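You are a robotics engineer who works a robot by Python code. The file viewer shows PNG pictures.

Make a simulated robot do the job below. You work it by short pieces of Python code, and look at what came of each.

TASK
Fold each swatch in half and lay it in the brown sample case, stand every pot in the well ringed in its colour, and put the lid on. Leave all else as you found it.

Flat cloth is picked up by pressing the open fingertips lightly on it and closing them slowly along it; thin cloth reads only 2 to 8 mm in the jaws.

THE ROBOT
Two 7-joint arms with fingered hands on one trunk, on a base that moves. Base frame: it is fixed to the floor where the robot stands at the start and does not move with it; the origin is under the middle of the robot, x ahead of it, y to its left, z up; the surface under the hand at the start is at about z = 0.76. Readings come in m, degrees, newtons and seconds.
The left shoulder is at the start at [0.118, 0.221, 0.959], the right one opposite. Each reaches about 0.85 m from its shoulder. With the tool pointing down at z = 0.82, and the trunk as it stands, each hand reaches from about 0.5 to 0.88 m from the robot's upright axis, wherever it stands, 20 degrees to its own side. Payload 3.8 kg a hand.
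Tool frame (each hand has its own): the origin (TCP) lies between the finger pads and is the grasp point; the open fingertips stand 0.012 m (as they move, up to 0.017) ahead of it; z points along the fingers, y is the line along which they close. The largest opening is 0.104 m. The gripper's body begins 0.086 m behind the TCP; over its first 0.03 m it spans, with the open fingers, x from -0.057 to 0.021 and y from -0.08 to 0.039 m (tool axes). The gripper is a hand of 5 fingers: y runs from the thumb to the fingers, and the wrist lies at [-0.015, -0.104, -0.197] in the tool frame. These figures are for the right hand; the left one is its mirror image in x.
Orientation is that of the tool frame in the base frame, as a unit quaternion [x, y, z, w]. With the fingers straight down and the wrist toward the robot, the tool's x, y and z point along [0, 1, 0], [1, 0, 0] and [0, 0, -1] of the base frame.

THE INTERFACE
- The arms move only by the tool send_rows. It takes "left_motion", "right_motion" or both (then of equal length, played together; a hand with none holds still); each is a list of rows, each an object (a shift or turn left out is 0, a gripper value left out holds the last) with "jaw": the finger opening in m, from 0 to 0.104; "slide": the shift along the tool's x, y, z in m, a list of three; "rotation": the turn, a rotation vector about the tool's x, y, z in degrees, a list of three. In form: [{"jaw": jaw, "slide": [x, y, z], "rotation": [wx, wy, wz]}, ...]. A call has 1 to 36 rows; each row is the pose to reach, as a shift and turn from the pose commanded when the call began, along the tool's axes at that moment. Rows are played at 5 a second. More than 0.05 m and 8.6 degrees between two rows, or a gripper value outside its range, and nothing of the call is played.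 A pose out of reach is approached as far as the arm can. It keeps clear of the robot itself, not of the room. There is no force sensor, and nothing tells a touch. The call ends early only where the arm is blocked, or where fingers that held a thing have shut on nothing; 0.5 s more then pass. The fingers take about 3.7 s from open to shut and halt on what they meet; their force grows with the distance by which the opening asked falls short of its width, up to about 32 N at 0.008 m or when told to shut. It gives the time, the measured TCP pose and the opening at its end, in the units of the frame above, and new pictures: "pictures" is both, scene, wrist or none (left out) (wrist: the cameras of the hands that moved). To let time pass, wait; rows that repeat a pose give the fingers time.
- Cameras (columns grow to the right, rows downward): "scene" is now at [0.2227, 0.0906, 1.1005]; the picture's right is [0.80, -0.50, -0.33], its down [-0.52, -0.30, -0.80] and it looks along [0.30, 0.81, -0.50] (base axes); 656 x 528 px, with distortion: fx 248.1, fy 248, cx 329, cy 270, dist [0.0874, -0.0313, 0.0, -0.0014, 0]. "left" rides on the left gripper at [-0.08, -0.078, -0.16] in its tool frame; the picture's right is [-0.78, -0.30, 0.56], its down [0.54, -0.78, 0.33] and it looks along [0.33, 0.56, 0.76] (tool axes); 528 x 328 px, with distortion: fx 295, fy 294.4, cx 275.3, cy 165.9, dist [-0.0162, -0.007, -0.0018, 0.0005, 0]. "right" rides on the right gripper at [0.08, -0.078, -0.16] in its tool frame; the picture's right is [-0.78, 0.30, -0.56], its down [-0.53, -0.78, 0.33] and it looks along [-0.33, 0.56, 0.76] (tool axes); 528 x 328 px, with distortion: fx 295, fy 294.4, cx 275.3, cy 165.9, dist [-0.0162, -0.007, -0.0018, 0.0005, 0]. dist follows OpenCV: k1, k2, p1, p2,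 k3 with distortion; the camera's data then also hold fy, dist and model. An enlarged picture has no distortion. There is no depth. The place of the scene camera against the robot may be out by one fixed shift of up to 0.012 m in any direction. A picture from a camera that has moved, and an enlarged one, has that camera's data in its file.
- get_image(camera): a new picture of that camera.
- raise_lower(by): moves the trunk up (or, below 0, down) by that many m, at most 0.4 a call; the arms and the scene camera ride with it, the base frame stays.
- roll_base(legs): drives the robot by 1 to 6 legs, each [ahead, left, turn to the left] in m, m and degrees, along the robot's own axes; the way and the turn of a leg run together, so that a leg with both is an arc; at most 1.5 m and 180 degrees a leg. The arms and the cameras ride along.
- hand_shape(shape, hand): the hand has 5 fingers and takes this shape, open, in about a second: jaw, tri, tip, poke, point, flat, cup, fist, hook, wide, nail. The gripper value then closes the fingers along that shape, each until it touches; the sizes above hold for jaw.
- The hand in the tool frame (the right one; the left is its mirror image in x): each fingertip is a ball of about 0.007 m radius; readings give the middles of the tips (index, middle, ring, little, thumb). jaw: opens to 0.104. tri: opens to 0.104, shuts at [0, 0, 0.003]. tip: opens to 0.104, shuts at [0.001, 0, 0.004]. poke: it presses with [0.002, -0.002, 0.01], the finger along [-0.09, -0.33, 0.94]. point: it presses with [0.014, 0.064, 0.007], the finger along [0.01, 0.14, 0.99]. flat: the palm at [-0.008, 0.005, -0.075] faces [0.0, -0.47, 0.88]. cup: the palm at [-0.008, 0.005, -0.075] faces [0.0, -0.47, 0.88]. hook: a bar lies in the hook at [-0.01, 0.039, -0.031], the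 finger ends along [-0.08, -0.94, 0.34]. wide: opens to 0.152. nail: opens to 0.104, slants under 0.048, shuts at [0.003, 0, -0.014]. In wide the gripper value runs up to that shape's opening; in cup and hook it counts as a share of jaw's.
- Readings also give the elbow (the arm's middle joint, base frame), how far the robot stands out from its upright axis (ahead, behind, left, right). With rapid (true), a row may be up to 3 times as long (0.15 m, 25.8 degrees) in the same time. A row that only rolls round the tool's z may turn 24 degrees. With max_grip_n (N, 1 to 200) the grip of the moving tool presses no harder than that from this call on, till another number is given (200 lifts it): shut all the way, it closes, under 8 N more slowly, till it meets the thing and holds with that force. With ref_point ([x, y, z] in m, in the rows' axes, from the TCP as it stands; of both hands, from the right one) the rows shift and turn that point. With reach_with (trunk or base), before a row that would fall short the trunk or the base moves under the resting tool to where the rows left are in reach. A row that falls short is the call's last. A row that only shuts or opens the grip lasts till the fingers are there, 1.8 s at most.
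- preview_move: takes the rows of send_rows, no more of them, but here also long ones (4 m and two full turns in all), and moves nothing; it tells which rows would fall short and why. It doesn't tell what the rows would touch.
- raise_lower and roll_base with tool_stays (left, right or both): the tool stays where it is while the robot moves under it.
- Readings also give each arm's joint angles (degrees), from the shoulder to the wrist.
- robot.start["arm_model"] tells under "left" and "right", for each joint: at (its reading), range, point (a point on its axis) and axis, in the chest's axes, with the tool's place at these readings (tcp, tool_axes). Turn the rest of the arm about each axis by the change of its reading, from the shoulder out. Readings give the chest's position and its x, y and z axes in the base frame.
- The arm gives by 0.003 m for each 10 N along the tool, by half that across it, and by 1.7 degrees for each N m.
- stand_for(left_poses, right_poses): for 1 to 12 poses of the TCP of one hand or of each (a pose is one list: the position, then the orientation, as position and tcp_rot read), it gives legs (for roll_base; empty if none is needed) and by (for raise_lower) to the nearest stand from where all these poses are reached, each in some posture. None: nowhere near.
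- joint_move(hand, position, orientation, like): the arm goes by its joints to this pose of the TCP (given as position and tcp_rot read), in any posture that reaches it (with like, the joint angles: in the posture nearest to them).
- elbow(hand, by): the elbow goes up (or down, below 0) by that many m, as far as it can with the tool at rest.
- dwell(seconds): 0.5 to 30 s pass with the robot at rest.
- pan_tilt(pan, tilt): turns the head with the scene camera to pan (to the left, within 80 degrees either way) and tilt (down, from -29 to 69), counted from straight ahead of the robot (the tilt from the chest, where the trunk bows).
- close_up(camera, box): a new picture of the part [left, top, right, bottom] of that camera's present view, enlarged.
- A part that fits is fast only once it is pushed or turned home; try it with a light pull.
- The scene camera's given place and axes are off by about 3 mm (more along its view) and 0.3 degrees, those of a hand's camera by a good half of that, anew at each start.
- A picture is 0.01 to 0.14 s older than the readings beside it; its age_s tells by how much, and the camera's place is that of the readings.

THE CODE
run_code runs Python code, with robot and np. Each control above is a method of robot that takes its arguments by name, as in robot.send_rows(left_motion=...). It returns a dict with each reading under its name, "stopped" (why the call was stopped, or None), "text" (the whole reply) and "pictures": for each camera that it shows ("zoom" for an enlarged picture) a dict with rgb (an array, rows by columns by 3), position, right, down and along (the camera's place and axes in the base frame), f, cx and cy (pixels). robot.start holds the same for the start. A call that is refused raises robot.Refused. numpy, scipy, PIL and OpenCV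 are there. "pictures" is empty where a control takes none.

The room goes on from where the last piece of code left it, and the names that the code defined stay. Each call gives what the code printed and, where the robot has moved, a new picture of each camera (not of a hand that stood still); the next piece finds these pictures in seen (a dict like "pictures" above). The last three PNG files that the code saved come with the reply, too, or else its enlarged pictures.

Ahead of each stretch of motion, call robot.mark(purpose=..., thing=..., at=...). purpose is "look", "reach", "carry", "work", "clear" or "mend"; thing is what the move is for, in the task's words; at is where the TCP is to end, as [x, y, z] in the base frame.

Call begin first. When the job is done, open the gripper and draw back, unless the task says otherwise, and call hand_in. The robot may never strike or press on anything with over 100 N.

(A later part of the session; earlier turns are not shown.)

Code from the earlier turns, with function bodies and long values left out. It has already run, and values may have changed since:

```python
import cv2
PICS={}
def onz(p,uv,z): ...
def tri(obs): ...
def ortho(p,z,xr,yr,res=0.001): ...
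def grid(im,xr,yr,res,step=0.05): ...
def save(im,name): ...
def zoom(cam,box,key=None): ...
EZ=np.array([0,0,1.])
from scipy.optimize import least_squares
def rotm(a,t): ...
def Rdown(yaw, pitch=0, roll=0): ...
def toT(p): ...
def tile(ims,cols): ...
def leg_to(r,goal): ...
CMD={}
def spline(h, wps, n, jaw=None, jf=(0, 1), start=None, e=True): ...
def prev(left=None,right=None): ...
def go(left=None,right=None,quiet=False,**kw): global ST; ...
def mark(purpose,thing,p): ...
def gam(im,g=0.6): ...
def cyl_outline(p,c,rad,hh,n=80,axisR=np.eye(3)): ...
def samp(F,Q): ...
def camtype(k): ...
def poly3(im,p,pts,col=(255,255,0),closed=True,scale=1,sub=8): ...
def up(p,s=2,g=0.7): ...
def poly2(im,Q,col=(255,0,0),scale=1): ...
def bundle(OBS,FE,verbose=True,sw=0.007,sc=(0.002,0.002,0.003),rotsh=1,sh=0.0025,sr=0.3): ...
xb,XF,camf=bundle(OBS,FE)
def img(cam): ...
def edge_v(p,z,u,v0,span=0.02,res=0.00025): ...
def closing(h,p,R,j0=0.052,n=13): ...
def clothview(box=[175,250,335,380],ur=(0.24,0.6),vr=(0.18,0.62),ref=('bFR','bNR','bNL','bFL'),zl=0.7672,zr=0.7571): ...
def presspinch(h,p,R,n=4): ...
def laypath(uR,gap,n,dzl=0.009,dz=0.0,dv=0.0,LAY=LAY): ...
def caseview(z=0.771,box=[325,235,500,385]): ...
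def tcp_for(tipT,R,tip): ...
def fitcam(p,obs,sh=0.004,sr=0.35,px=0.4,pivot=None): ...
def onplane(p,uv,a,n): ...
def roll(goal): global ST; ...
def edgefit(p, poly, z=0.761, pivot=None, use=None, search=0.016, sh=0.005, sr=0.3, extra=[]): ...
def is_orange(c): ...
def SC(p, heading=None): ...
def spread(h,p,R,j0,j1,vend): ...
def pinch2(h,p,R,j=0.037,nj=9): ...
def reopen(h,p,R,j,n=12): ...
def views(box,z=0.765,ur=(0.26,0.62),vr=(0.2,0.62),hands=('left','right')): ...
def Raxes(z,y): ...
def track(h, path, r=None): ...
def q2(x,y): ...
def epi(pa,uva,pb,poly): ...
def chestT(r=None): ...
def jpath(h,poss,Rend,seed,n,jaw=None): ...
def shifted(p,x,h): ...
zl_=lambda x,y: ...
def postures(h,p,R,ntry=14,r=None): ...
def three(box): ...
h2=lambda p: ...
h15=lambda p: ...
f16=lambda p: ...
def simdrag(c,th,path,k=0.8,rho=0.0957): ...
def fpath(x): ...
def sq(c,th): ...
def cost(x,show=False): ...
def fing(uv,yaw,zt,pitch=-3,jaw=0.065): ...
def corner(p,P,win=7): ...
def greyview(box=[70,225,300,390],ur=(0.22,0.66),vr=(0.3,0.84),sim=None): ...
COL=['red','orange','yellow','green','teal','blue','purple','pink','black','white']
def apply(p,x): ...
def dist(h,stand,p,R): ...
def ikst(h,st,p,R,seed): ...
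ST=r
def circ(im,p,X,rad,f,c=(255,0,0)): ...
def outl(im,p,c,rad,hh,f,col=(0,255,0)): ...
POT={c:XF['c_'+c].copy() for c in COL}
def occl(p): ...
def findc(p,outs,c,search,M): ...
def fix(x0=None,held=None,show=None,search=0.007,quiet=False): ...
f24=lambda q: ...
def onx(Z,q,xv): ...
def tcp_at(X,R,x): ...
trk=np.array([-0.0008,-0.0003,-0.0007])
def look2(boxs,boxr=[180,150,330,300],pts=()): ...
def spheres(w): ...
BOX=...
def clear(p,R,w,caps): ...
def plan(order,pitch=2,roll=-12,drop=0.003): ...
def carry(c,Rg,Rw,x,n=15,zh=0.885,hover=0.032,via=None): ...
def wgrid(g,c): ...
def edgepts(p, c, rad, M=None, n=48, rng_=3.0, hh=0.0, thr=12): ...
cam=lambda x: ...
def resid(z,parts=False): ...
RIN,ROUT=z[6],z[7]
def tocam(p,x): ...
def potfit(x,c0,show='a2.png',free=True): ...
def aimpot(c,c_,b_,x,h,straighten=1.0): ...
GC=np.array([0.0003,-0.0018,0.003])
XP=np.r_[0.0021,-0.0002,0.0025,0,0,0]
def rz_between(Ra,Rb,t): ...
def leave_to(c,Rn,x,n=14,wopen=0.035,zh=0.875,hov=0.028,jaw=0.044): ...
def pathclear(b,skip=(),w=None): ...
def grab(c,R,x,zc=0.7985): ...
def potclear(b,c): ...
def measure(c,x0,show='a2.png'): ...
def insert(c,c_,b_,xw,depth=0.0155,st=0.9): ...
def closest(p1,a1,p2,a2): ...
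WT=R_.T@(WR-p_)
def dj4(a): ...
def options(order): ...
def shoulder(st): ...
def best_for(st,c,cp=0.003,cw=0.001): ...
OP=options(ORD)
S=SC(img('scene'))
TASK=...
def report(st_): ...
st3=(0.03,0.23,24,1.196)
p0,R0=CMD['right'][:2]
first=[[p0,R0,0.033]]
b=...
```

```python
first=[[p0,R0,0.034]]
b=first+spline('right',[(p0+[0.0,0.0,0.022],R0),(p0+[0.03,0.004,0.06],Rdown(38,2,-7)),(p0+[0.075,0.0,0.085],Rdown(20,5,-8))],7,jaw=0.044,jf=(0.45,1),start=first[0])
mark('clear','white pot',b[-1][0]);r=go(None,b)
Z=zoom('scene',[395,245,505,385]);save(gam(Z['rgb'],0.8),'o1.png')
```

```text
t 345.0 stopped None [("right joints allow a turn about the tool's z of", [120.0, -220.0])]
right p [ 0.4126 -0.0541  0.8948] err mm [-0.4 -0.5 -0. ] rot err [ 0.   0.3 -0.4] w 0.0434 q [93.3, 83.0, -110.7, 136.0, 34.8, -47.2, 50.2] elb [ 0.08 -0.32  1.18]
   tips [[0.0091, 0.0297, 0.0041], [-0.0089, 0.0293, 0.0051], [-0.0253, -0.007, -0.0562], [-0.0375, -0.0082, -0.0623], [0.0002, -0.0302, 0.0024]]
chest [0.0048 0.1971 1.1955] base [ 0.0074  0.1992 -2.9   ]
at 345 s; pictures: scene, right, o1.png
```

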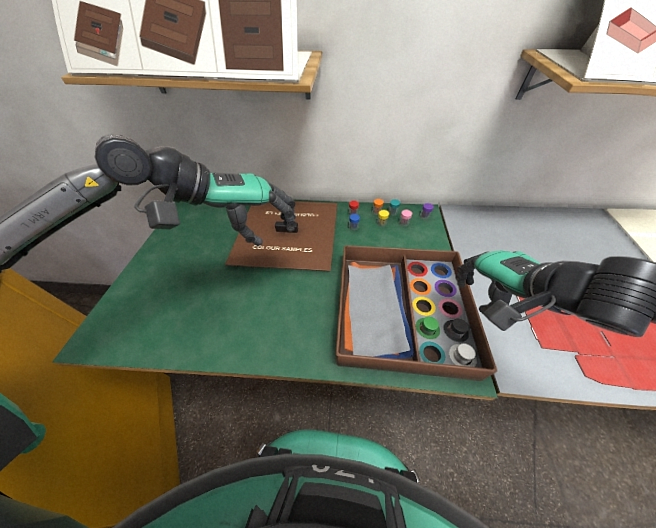

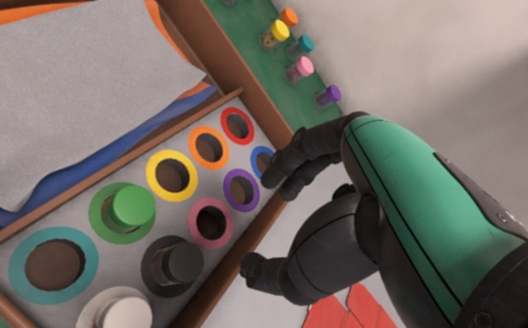

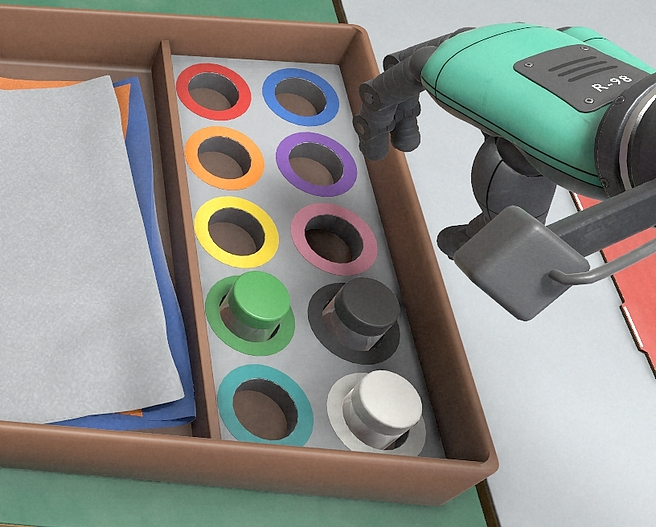

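```python
KEEP={}
KEEP['case']=SC(zoom('scene',[325,235,505,385]))
KEEP['lid']=SC(zoom('scene',[215,185,345,285]))
KEEP['cfl']=SC(zoom('scene',[320,300,430,390]));KEEP['cfr']=SC(zoom('scene',[405,305,515,393]))
KEEP['cbl']=SC(zoom('scene',[315,220,425,308]));KEEP['cbr']=SC(zoom('scene',[390,220,500,308]))
KEEP['left']=img('left');KEEP['right']=img('right');KEEP['scene']=SC(img('scene'))
save(gam(KEEP['case']['rgb'],0.8),'o1.png');save(gam(KEEP['lid']['rgb'],0.7),'o2.png');save(cv2.resize(gam(KEEP['left']['rgb'],0.7),None,fx=2,fy=2,interpolation=cv2.INTER_CUBIC),'o3.png')
```

```text
at 345 s; pictures: o1.png, o2.png, o3.png
```

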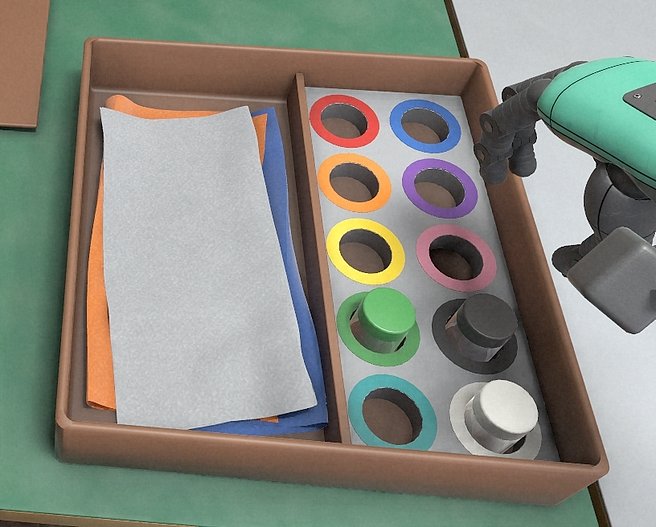

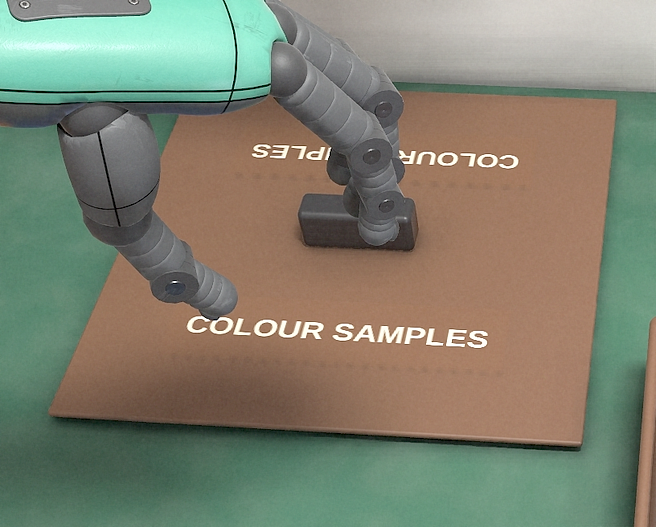

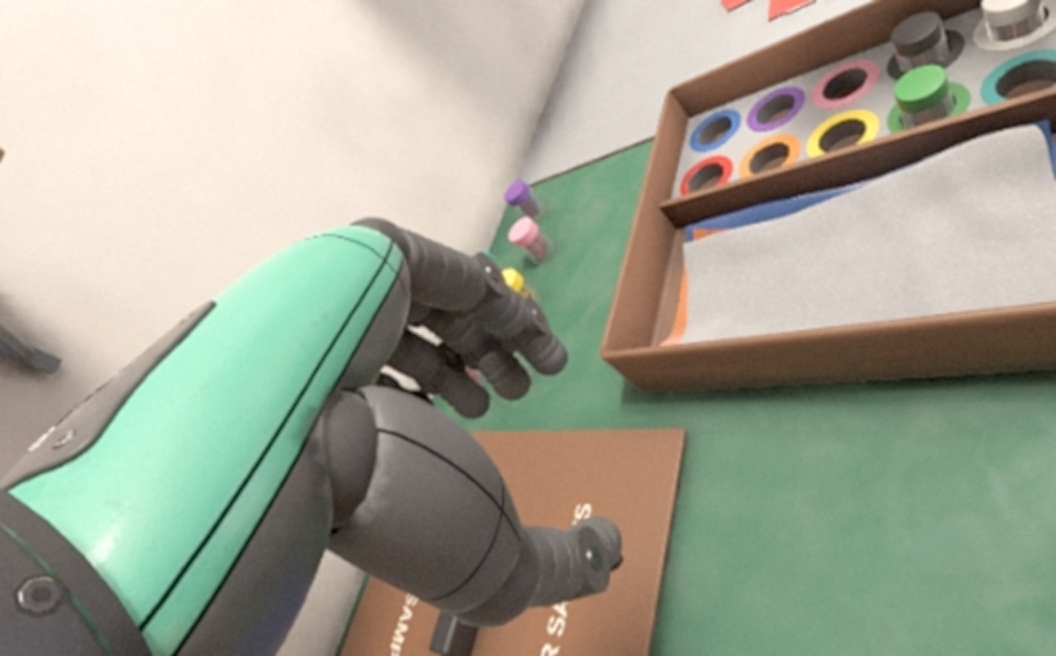

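```python
mark('reach','blue pot',(0.746,0.1715,0.80));r=roll((0.03,0.23,24))
r=robot.pan_tilt(pan=-30,tilt=48);ST=r
```

```text
t 347.2 stopped None []
left p [0.3825 0.5551 0.9907] err mm [0. 0. 0.] rot err [0. 0. 0.] w 0.0489 q [31.8, 63.3, -24.8, 121.3, -92.9, 55.7, 160.5] elb [-0.05  0.71  1.08]
   tips [[-0.0058, 0.0327, 0.0042], [0.0116, 0.0318, 0.0046], [0.0278, 0.0314, 0.0014], [0.0431, 0.0342, -0.0118], [-0.0001, -0.0336, 0.0028]]
right p [0.5053 0.1875 0.8945] err mm [0. 0. 0.] rot err [0. 0. 0.] w 0.0434 q [93.3, 82.9, -110.8, 135.9, 34.8, -47.1, 50.0] elb [ 0.33 -0.2   1.18]
   tips [[0.0091, 0.0297, 0.0041], [-0.0089, 0.0293, 0.0051], [-0.0253, -0.007, -0.0562], [-0.0375, -0.0082, -0.0623], [0.0002, -0.0302, 0.0024]]
chest [0.0276 0.227  1.1956] base [ 0.0254  0.2297 23.8   ]
at 349 s; pictures: scene, right, left
```

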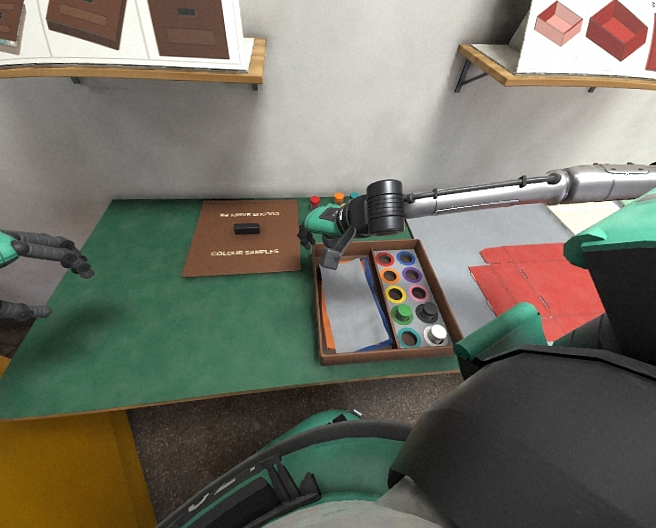

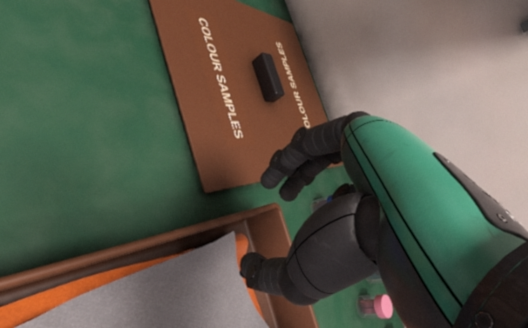

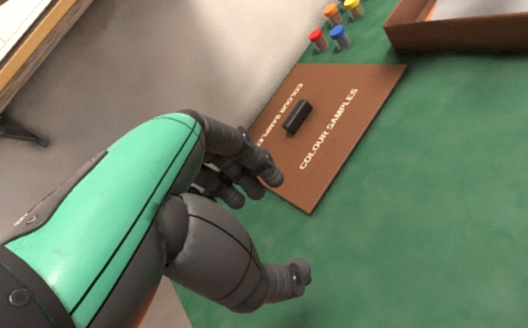

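```python
def sceneoff(box,skip=()):
    P=SC(zoom('scene',box));out={}
    for c in COL:
        if c in skip: continue
        if POT[c][0]>0.62:
            w=XF['w_'+c];f=findc(P,[cyl_outline(P,w,RIN,0.0),cyl_outline(P,w,ROUT,0.0)],w,0.010,np.zeros(P['rgb'].shape[:2],np.uint8))
        else:
            w=POT[c];f=findc(P,[cyl_outline(P,w,0.0157,0.0112)],w,0.010,np.zeros(P['rgb'].shape[:2],np.uint8))
        if f: out[c]=(((onz(P,f[0],w[2])[0]-w)*1000).round(1)[:2].tolist(),round(f[1],1))
    print(out);return P
P=sceneoff([350,240,480,360]);save(gam(P['rgb'],0.8),'o1.png')
```

```text
{'red': ([-0.3, 0.2], np.float64(9.2)), 'orange': ([-0.2, 0.1], np.float64(9.3)), 'yellow': ([-0.1, 0.1], np.float64(9.9)), 'green': ([-0.6, 0.6], np.float64(6.0)), 'teal': ([-0.2, 0.2], np.float64(8.2)), 'blue': ([-0.2, 0.3], np.float64(8.8)), 'purple': ([-0.2, 0.3], np.float64(8.5)), 'pink': ([-0.1, 0.1], np.float64(8.7)), 'black': ([0.8, 0.2], np.float64(6.5)), 'white': ([0.9, 2.1], np.float64(8.2))}
at 349 s; pictures: o1.png
```

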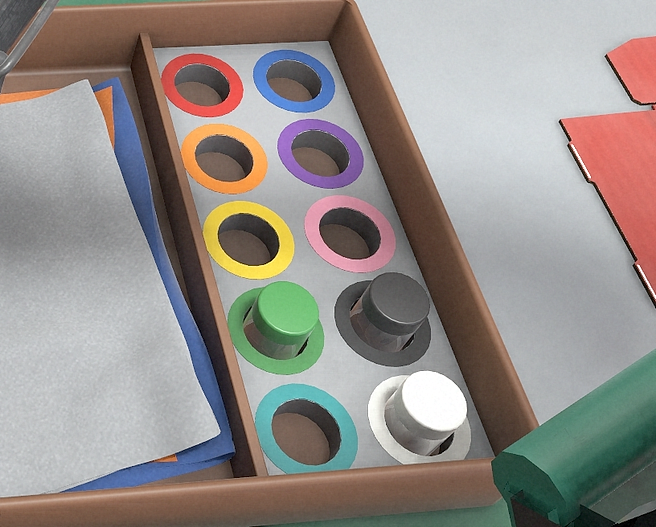

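```python
POT['green']+=[-0.0004,0.0004,0];POT['black']+=[0.001,0,0];POT['white']+=[0.0011,0.0019,0]
c='blue';W=np.r_[XF['w_'+c][:2],0.805];caps={k:v for k,v in POT.items() if k!=c}
for pit,rol in ((4,-6),(6,-8),(8,-8),(8,-12),(2,-10)):
    print(pit,rol,[round(1000*clear(W+[0,0,0.0007+0.0055]-Rdown(y,pit,rol)@GC,Rdown(y,pit,rol),0.034,caps)[0],1) for y in (20,25,30,35,40,45,50)])
Rk=Rdown(40,6,-8);Rw=Rdown(38,6,-8)
p1=tcp_at(np.r_[POT[c][:2],0.7985+0.028],Rk,XP)-trk
b=spline('right',[(np.r_[p1[:2]-[0.05,0],0.872],Rk),(p1,Rk)],9,jaw=0.044);pathclear(b);track('right',b);prev(None,b)
```

```text
4 -6 [np.float64(-2.4), np.float64(-2.2), np.float64(-1.8), np.float64(-1.2), np.float64(-0.4), np.float64(-1.0), np.float64(-2.9)]
6 -8 [np.float64(-1.9), np.float64(-1.7), np.float64(-1.3), np.float64(-0.6), np.float64(-0.2), np.float64(-2.0), np.float64(-3.3)]
8 -8 [np.float64(-1.5), np.float64(-1.3), np.float64(-0.9), np.float64(-0.3), np.float64(-1.2), np.float64(-3.2), np.float64(-4.7)]
8 -12 [np.float64(-1.2), np.float64(-0.9), np.float64(-0.5), np.float64(0.1), np.float64(-0.5), np.float64(-2.6), np.float64(-4.4)]
2 -10 [np.float64(-2.8), np.float64(-2.5), np.float64(-2.0), np.float64(-1.3), np.float64(-0.4), np.float64(0.2), np.float64(-1.7)]
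clear mm [66, 65, 62, 55, 53, 58, 52, 33, 16]
   right 3 [  95.   74. -110.  113.   47.  -38.   40.] elb [ 0.36 -0.16  1.18] wr [0.52 0.1  1.07] 0.0001
   right 7 [  91.   58. -112.   82.   62.  -25.   29.] elb [ 0.41 -0.1   1.17] wr [0.63 0.1  1.03] 0.0003
   right 8 [  90.   55. -112.   77.   65.  -23.   25.] elb [ 0.42 -0.09  1.16] wr [0.64 0.1  1.01] 0.0003
every row is in reach
right fingertips at the last pose, as now bent (base frame): [[0.709, 0.345, 0.826], [0.722, 0.334, 0.828], [0.702, 0.296, 0.886], [0.71, 0.288, 0.893], [0.679, 0.294, 0.822]]
at 349 s; pictures: scene
```

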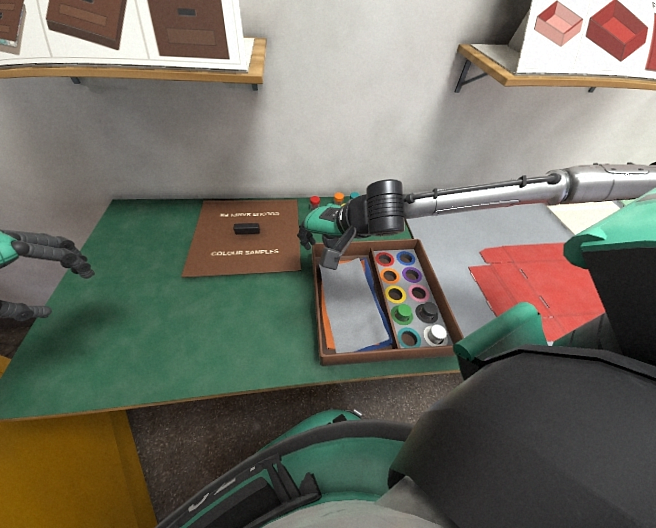

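```python
Rk=Rdown(40,7,-9);Rw=Rdown(37,7,-9)
p1=tcp_at(np.r_[POT[c][:2],0.7985+0.028],Rk,XP)-trk
b=spline('right',[(np.r_[p1[:2]-[0.05,0],0.872],Rk),(p1,Rk)],9,jaw=0.044)
mark('reach','blue pot',b[-1][0]);r=go(None,b)
x,P=fix(XP,show='o1.png')
```

```text
t 350.9 stopped None [("right joints allow a turn about the tool's z of", [130.0, 0.0])]
right p [0.7459 0.1734 0.8277] err mm [ 0.1  0.4 -0.2] rot err [-0.1  0.   0.3] w 0.0434 q [88.6, 55.5, -111.0, 77.8, 60.5, -22.6, 28.5] elb [ 0.42 -0.09  1.16]
   tips [[0.0091, 0.0297, 0.0041], [-0.0089, 0.0293, 0.0051], [-0.0253, -0.007, -0.0562], [-0.0375, -0.0082, -0.0623], [0.0002, -0.0302, 0.0024]]
chest [0.028  0.2266 1.1954] base [ 0.0254  0.2297 23.8   ]
fix mm [3.3 0.4 3.3] deg [ 0.   -0.01  0.  ] {'cblue': 0.0}
at 351 s; pictures: scene, right, o1.png
```

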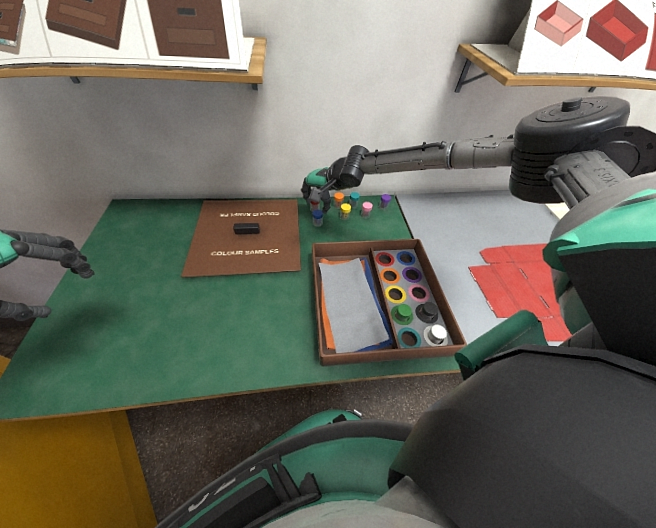

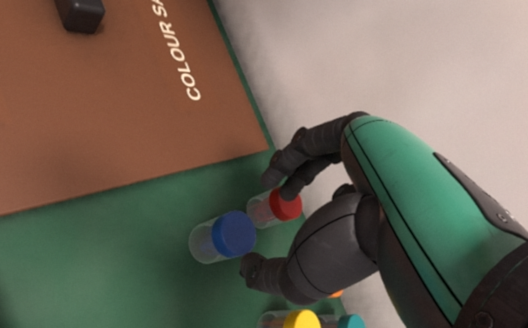

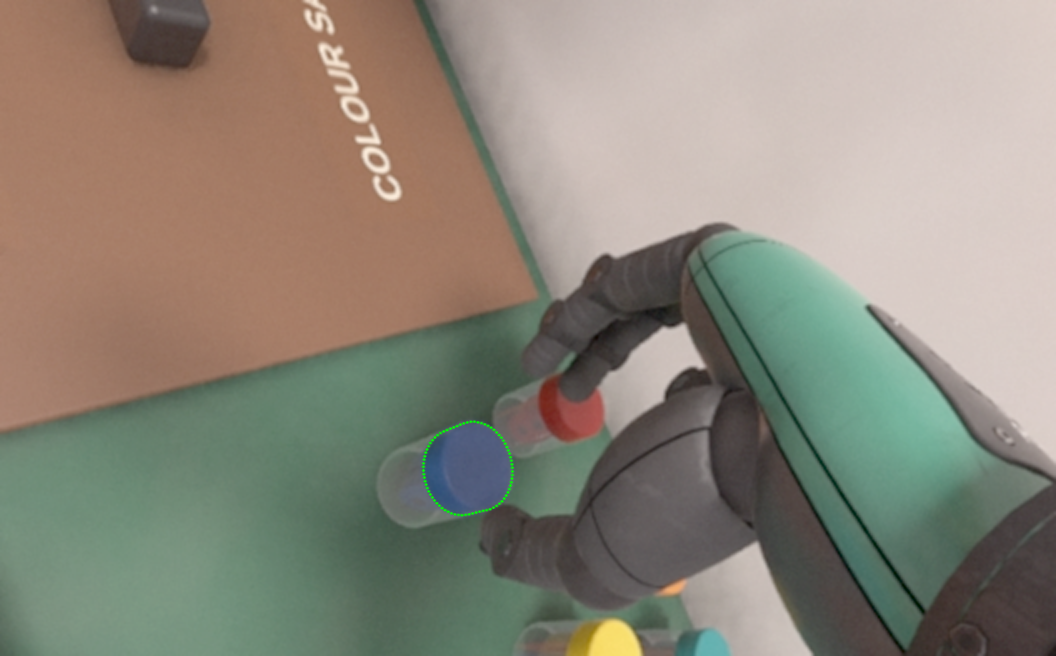

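```python
ok=grab(c,Rk,x);print(ok)
XW3=np.array([0.004,-0.001,0.002,0,0,0])
b=carry(c,Rk,Rw,XW3,14,hover=0.023);pathclear(b,skip=(c,));potclear(b,c);track('right',b);prev(None,b)
```

```text
clear mm [25, 20, 19]
grip None 0.0232 [[0.0087, 0.0202, 0.004], [-0.0084, 0.0185, 0.0033], [0.0003, -0.0209, 0.0025]] err [ 0.  -0.8 -0.1]
True
clear mm [26, 32, 47, 70, 86, 82, 70, 60, 54, 51, 46, 39, 23, 13]
pot clear mm [36, 36, 38, 53, 58, 61, 53, 37, 26, 21, 15, 9, 9, 16]
   right 3 [  94.   66. -110.   90.   61.  -29.   27.] elb [ 0.39 -0.13  1.18] wr [0.61 0.08 1.06] 0.0001
   right 7 [  96.   92. -111.  111.   59.  -30.   20.] elb [ 0.29 -0.22  1.18] wr [ 0.53 -0.02  1.07] 0.0001
   right 11 [  92.  110. -113.  118.   66.  -22.    3.] elb [ 0.2  -0.25  1.18] wr [ 0.46 -0.11  1.05] 0.0001
   right 13 [  91.  110. -119.  115.   62.  -16.    5.] elb [ 0.2  -0.25  1.18] wr [ 0.45 -0.12  1.01] 0.0002
every row is in reach
right fingertips at the last pose, as now bent (base frame): [[0.572, 0.073, 0.828], [0.583, 0.06, 0.83], [0.565, 0.032, 0.893], [0.572, 0.023, 0.901], [0.551, 0.037, 0.825]]
at 353 s; pictures: scene, right
```

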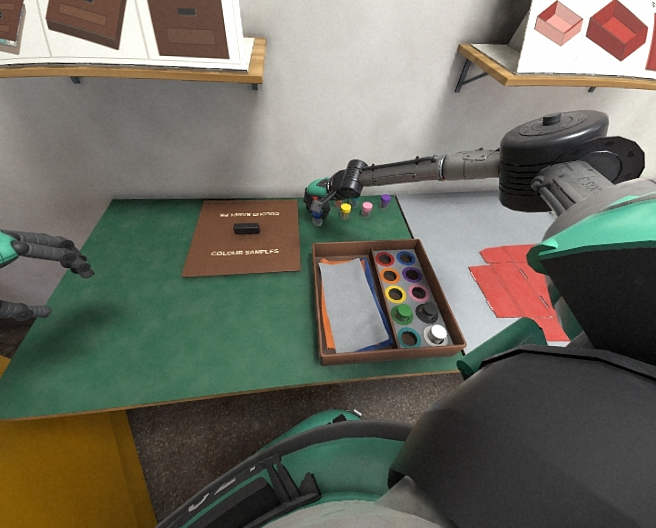

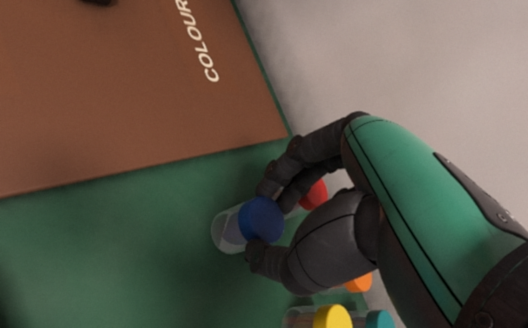

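```python
def carry(c,Rg,Rw,x,n=15,zh=0.885,hover=0.023,near=0.014,away=0.03):
    p0=CMD['right'][0];W=np.r_[XF['w_'+c][:2],0.8057+hover];p1=tcp_at(W,Rw,x)-trk
    d=p1-p0;d[2]=0;L_=np.linalg.norm(d)
    def rz(t): 
        y0=np.arctan2(Rg[1,1],Rg[0,1]);y1=np.arctan2(Rw[1,1],Rw[0,1]);return rotm(EZ,(y1-y0)*t)@Rg
    wp=[(p0+[0,0,0.035],Rg),(np.r_[(p0+d*min(away/L_,0.25))[:2],zh-0.012],rz(0.12)),(np.r_[(p0+d*0.5)[:2],zh+0.004],rz(0.5)),(np.r_[(p0+d*(1-min(near/L_,0.2)))[:2],zh-0.012],rz(0.94)),(p1,Rw)]
    return spline('right',wp,n)
b=carry(c,Rk,Rw,XW3,14);pathclear(b,skip=(c,));m=potclear(b,c)
if m>=12:
    mark('carry',c+' pot',b[-1][0]);r=go(None,b)
    xw,c_,b_=measure(c,XW3,show='o1.png')
```

```text
clear mm [26, 32, 47, 71, 85, 80, 68, 59, 55, 53, 49, 44, 27, 13]
pot clear mm [36, 36, 39, 54, 56, 61, 50, 34, 26, 22, 17, 15, 14, 17]
t 356.8 stopped None [("right joints allow a turn about the tool's z of", [0.0, 0.0])]
right p [ 0.5631 -0.06    0.8305] err mm [-0.2 -0.2 -0.1] rot err [ 0.1 -0.1  0.1] w 0.0235 q [92.1, 110.4, -119.4, 115.1, 62.4, -15.9, 4.1] elb [ 0.2  -0.25  1.18]
   tips [[0.0093, 0.0191, 0.0038], [-0.0084, 0.0185, 0.0033], [-0.025, -0.0038, -0.0659], [-0.0373, -0.0062, -0.0699], [-0.0011, -0.0206, 0.0037]]
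chest [0.0279 0.2265 1.1957] base [ 0.0255  0.2297 23.8   ]
fix mm [ 4.  -2.5  1.9] deg [-0.02 -0.29 -0.22] {'cred': 0.2, 'wred': 0.1, 'corange': 0.3, 'worange': 0.1, 'cyellow': 0.2, 'cteal': 0.2, 'wpurple': 0.2, 'cpink': 0.3}
pot shift mm [-0.5  1.4  0.3] tilt deg [-0.6 -2. ] score 17.2
foot-well mm [ 1.4 -0.4  7. ] cap-well [ 0.1  0.  45. ] cap in tool [ 0.0017 -0.0013  0.0025]
at 357 s; pictures: scene, right, o1.png
```

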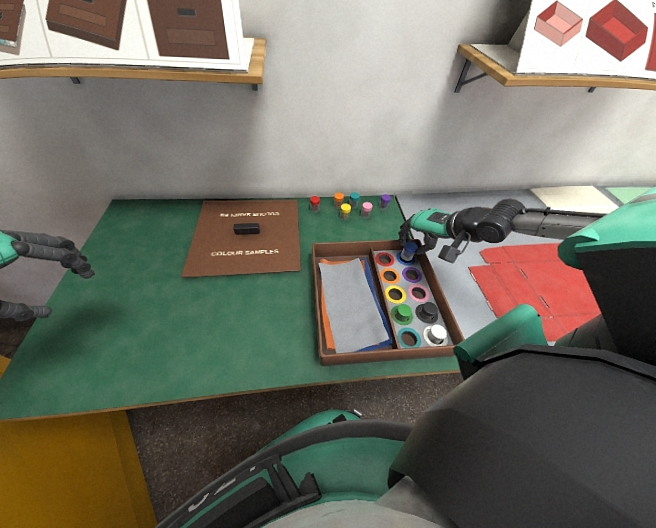

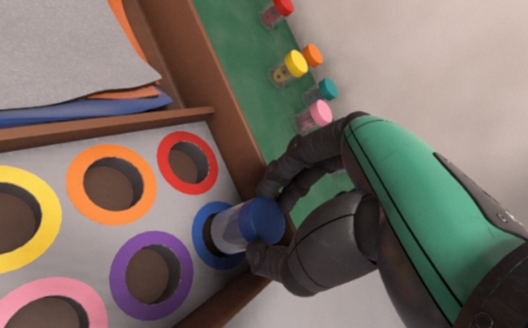

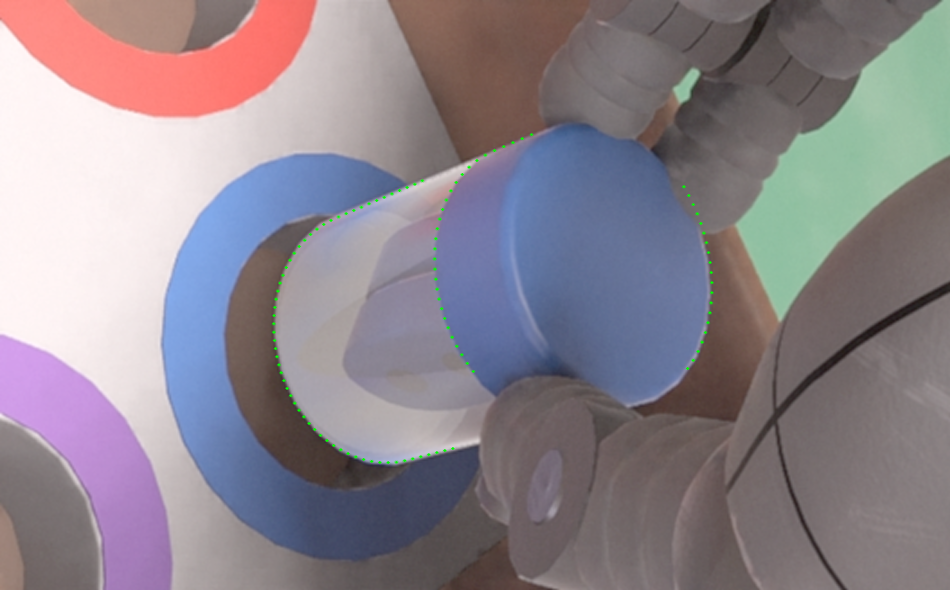

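```python
def depths(c,c_,b_,xw,s_=0.9):
    caps={k:v for k,v in POT.items() if k!=c};p1,R1=aimpot(c,c_,b_,xw,0.0,s_)
    for d in (0.0155,0.0125,0.010):
        print(d,[(round(1000*float(o[0]),1),o[1]) for o in [clear(p1+[0,0,-d]+trk+xw[:3],R1,w,caps) for w in (0.024,0.031,0.034)]])
depths(c,c_,b_,xw)
```

```text
0.0155 [(-0.2, 'box2'), (-1.7, 'box2'), (-2.4, 'box2')]
0.0125 [(0.8, 'box2'), (-0.6, 'box2'), (-1.2, 'box2')]
0.01 [(2.1, 'box2'), (0.8, 'box2'), (-0.1, 'box1')]
at 357 s; pictures: none, as the robot has not moved
```

```python
xw2=insert(c,c_,b_,xw,depth=0.011,st=0.9)
```

```text
clear mm [(12, 'box1'), (11, 'box1'), (9, 'box2'), (6, 'box2'), (4, 'box2')]
open (np.float64(-0.0006035380225548736), 'box2')
stopped None err [0.2 0.6 3. ] 0.0241 [[0.0093, 0.0191, 0.0038], [-0.0091, 0.0165, 0.0036], [0.0001, -0.0208, 0.0019]] q [90.3, 107.5, -120.1, 112.3, 64.6, -13.8, 3.9]
fix mm [ 2.6 -2.4  2.5] deg [-0.14 -0.27 -0.26] {'wred': 0.2, 'corange': 0.0, 'worange': 0.1, 'cyellow': 0.2, 'wyellow': 0.1, 'cteal': 0.3, 'wpurple': 0.3, 'cpink': 0.4}
pot shift mm [-0.4  1.3  0.1] tilt deg [-0.3 -1.4] score 11.1
cap-well [-1.   0.8 30.4]
at 359 s; pictures: scene, right, a2.png
```

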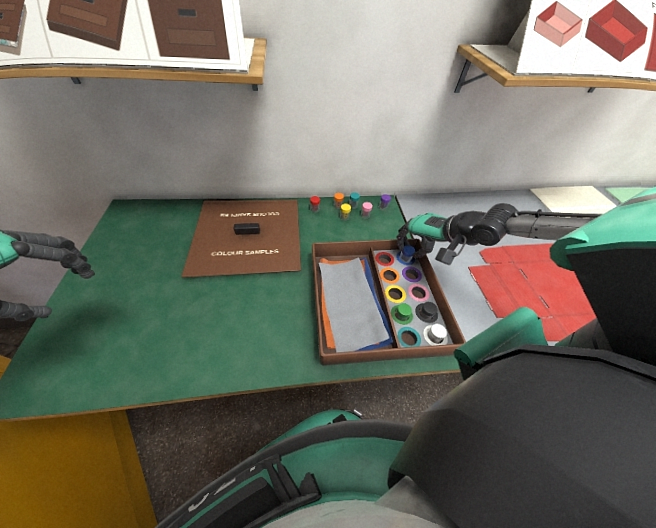

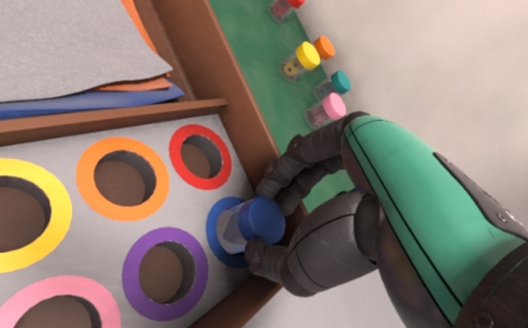

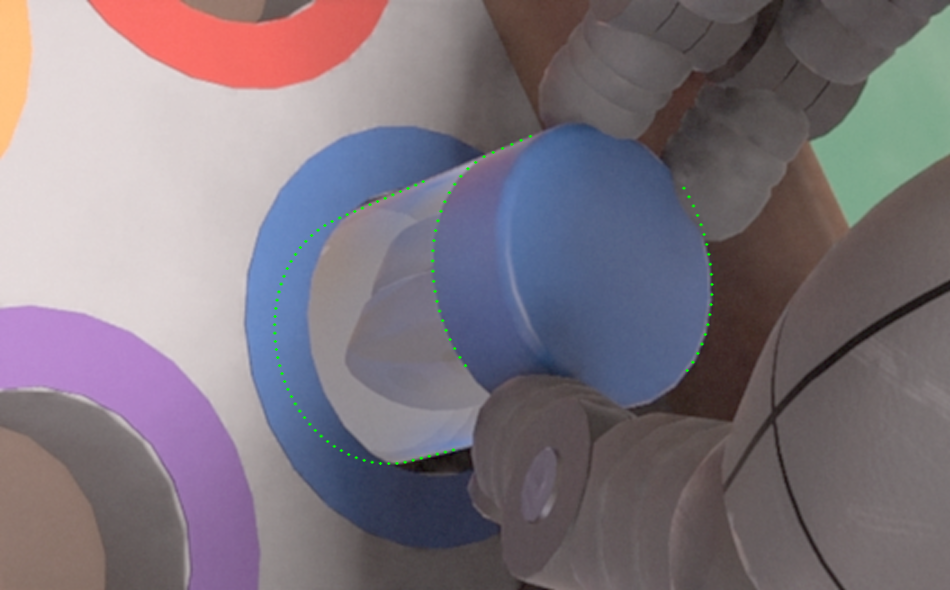

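```python
p0,R0=CMD['right'][:2]
mark('clear','blue pot',p0+[0,0,0.004]);r=go(None,[[p0+[0,0,0.004],R0,0.0],[p0+[0,0,0.004],R0,0.031]])
POT['blue']=np.r_[XF['w_blue'][:2],0.8045]
Z=zoom('right',[165,155,325,288]);save(gam(Z['rgb'],0.6),'o1.png')
XP3=x.copy();XW3=np.array([0.0035,-0.0025,0.002,-0.002,-0.005,-0.004])
c='yellow';Rk=Rdown(52,2,-6);Rw=Rdown(36,2,-6)
b=leave_to(c,Rk,XP3,wopen=0.031);pathclear(b[1:]);track('right',b[1:]);prev(None,b[1:])
```

```text
t 360.4 stopped None [("right joints allow a turn about the tool's z of", [0.0, 0.0])]
right p [ 0.5631 -0.0604  0.8162] err mm [-0.1 -0.6 -0.3] rot err [ 0.  -0.1  0.1] w 0.0286 q [92.6, 108.2, -121.5, 112.5, 66.1, -15.2, 1.8] elb [ 0.21 -0.25  1.18]
   tips [[0.0089, 0.0206, 0.0037], [-0.0089, 0.0205, 0.0046], [-0.025, -0.0038, -0.0659], [-0.0373, -0.0062, -0.0699], [0.0, -0.0237, 0.0025]]
chest [0.0275 0.2265 1.196 ] base [ 0.0254  0.2297 23.8   ]
clear mm [(3, 'blue'), 13, 21, 28, 35, 38, 46, 59, 67, 56, 49, 40, 27, 17]
   right 3 [  93.  105. -113.  112.   76.  -24.   -5.] elb [ 0.23 -0.24  1.18] wr [ 0.5  -0.11  1.05] 0.0001
   right 7 [  95.   84. -111.   93.   95.  -28.  -19.] elb [ 0.32 -0.2   1.18] wr [ 0.6  -0.05  1.07] 0.0002
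   right 11 [  89.   64. -106.   68.  116.  -31.  -40.] elb [ 0.39 -0.13  1.17] wr [ 0.68 -0.01  1.05] 0.0001
   right 13 [  83.   58. -103.   58.  122.  -31.  -47.] elb [ 0.41 -0.1   1.15] wr [ 0.7  -0.    1.02] 0.0001
every row is in reach
right fingertips at the last pose, as now bent (base frame): [[0.74, 0.254, 0.823], [0.756, 0.246, 0.825], [0.751, 0.217, 0.895], [0.761, 0.21, 0.9], [0.728, 0.21, 0.823]]
at 360 s; pictures: scene, right, o1.png
```

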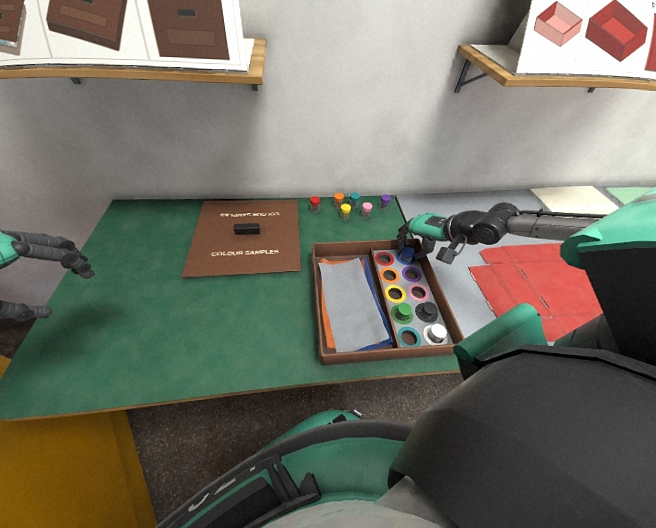

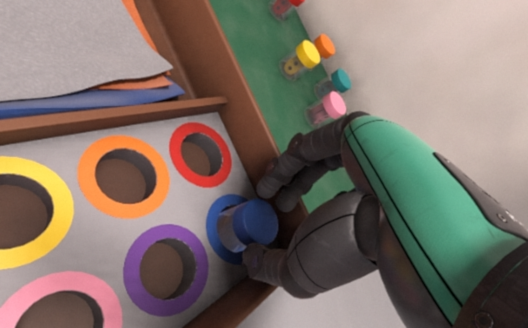

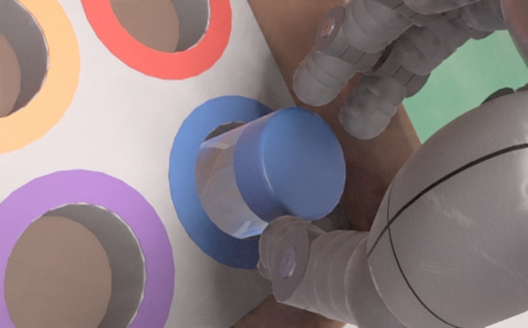

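```python
mark('reach',c+' pot',b[-1][0]);r=go(None,b[1:])
x,P=fix(XP3,show='o1.png')
_=sceneoff([350,240,480,360])
```

```text
t 363.6 stopped None [("right joints allow a turn about the tool's z of", [10.0, -30.0])]
right p [0.7696 0.0807 0.8264] err mm [ 0.5 -0.3 -0.6] rot err [ 0.2  0.3 -0. ] w 0.043 q [82.2, 57.8, -101.1, 58.1, 120.9, -32.4, -47.0] elb [ 0.41 -0.1   1.14]
   tips [[0.0081, 0.0279, 0.0037], [-0.0091, 0.0292, 0.0046], [-0.0245, -0.007, -0.0554], [-0.0363, -0.0091, -0.0622], [-0.0006, -0.0298, 0.0028]]
chest [0.0282 0.2267 1.1953] base [ 0.0254  0.2297 23.8   ]
fix mm [2.  0.4 3.5] deg [ 0.09 -0.04 -0.13] {'cred': 0.1, 'cyellow': 0.1}
{'red': ([2.0, 0.4], np.float64(9.0)), 'orange': ([2.0, 0.1], np.float64(9.4)), 'yellow': ([2.1, -0.2], np.float64(10.2)), 'green': ([3.4, -1.3], np.float64(6.3)), 'teal': ([1.9, -0.7], np.float64(7.7)), 'blue': ([3.5, -0.3], np.float64(7.5)), 'purple': ([2.3, 0.3], np.float64(7.6)), 'pink': ([2.5, -0.2], np.float64(8.4)), 'black': ([0.8, 0.2], np.float64(5.8)), 'white': ([2.0, -1.2], np.float64(8.6))}
at 364 s; pictures: scene, right, o1.png
```

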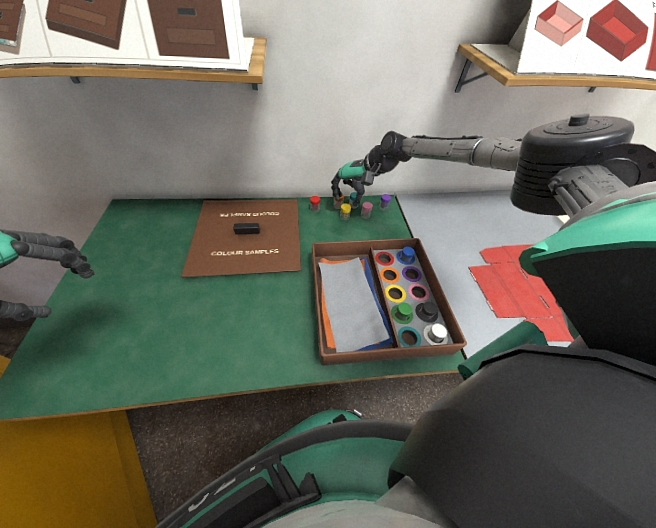

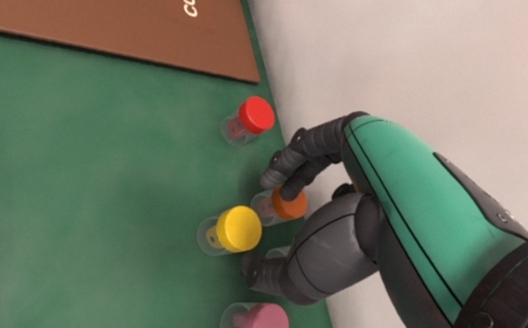

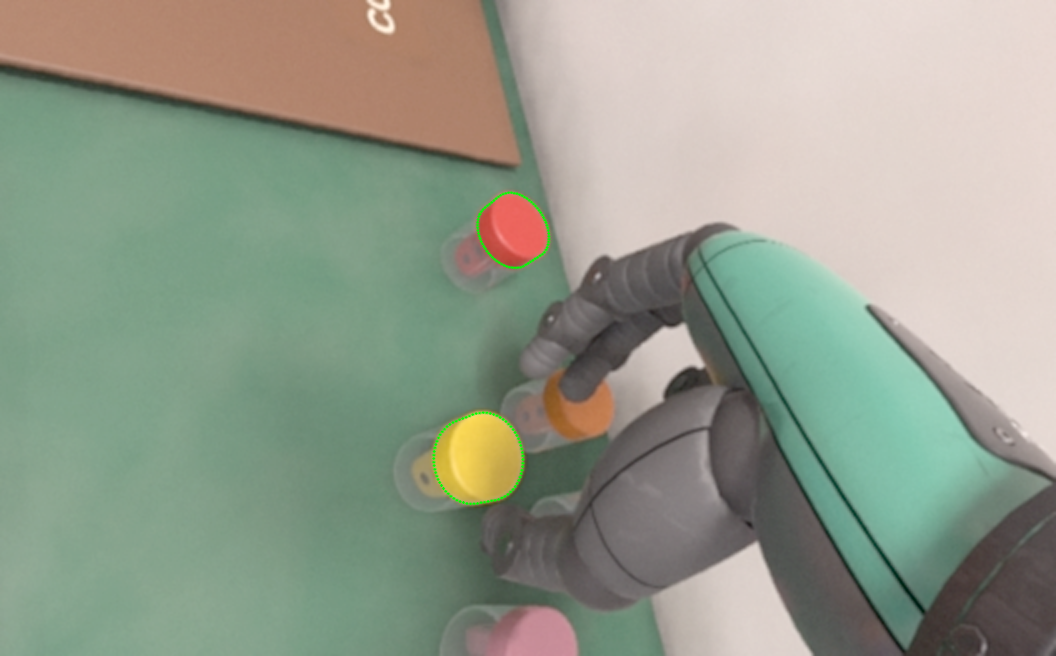

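```python
def casefit(box=[350,240,480,360],apply=False,base=(-0.0002,0.0002)):
    global BOX
    P=SC(zoom('scene',box));M=np.zeros(P['rgb'].shape[:2],np.uint8);A=[];Bm=[];nm=[]
    for c in COL:
        w=XF['w_'+c];empty=POT[c][0]>0.62
        outs=[cyl_outline(P,w,RIN,0.0),cyl_outline(P,w,ROUT,0.0)] if empty else [cyl_outline(P,w,ROUT,0.0)]
        f=findc(P,outs,w,0.005,M)
        if f and f[1]>(6.5 if empty else 4.5): A.append(w[:2]);Bm.append(onz(P,f[0],w[2])[0][:2]-base);nm.append(c)
    A=np.array(A);Bm=np.array(Bm);c0=np.array([0.45,-0.03])
    def tf(s,X): 
        a=s[2];return (X-c0)@np.array([[np.cos(a),np.sin(a)],[-np.sin(a),np.cos(a)]])+c0+s[:2]
    s=least_squares(lambda s:((tf(s,A)-Bm)/0.0003).ravel(),np.zeros(3),loss='cauchy',x_scale=0.001).x
    print('case shift mm',(s[:2]*1000).round(1),'deg',round(np.degrees(s[2]),2),dict(zip(nm,(np.linalg.norm(tf(s,A)-Bm,axis=1)*1000).round(1).tolist())))
    if apply:
        for c in COL:
            XF['w_'+c][:2]=tf(s,XF['w_'+c][:2])
            if POT[c][0]<0.62: POT[c][:2]=tf(s,POT[c][:2])
        BOX=[(tuple(np.array(u)+s[0]),tuple(np.array(v)+s[1]),z) for u,v,z in BOX[:5]]+[BOX[5]]
    return s
P=SC(zoom('scene',[295,170,415,250]));M=np.zeros(P['rgb'].shape[:2],np.uint8)
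for k in ('red','yellow','pink','purple'):
    f=findc(P,[cyl_outline(P,POT[k],0.0157,0.0112)],POT[k],0.006,M);print(k,((onz(P,f[0],POT[k][2])[0]-POT[k])*1000).round(1),round(f[1],1))
s=casefit()
```

```text
red [-0.1  0.1  0. ] 7.8
yellow [-0.1  0.2  0. ] 9.0
pink [0.2 0.1 0. ] 7.4
purple [ 0.  -0.1  0. ] 6.3
case shift mm [ 2.4 -0.3] deg 0.33 {'red': 0.1, 'orange': 0.1, 'yellow': 0.1, 'green': 0.1, 'teal': 0.1, 'blue': 0.1, 'purple': 0.1, 'pink': 0.1, 'black': 0.1, 'white': 0.1}
at 364 s; pictures: 614_zoom.png, 615_zoom.png
```

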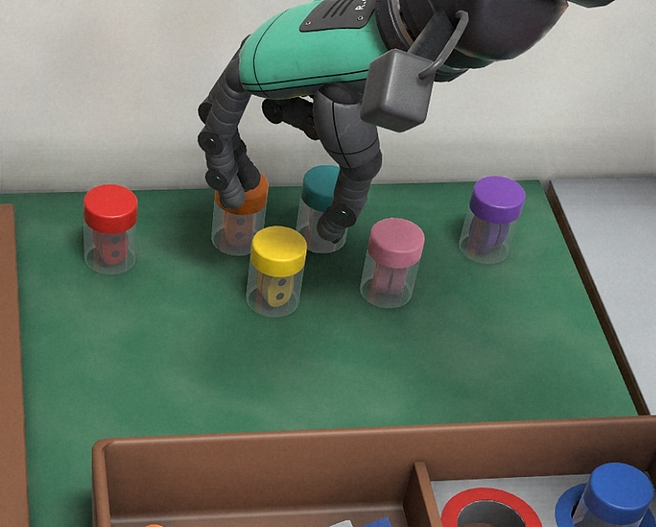

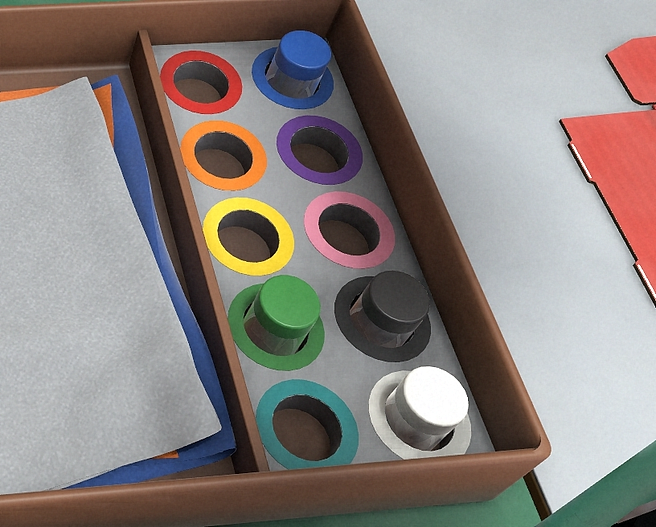

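```python
s=casefit(apply=True)
PC=SC(zoom('scene',[300,225,480,375]));PW=SC(zoom('scene',[355,232,465,320]))
ur=(0.50,0.63);vr=(-0.12,0.06);res=0.0002
save(grid(gam(ortho(PW,0.7845,ur,vr,res),0.7),ur,vr,res,0.01),'o1.png')
ur=(0.28,0.63);vr=(-0.12,0.225);res=0.00035
save(grid(gam(ortho(PC,0.82,ur,vr,res),0.7),ur,vr,res,0.02),'o2.png')
```

```text
case shift mm [ 2.4 -0.4] deg 0.33 {'red': 0.1, 'orange': 0.1, 'yellow': 0.1, 'green': 0.1, 'teal': 0.1, 'blue': 0.1, 'purple': 0.1, 'pink': 0.1, 'black': 0.2, 'white': 0.1}
at 364 s; pictures: o1.png, o2.png
```

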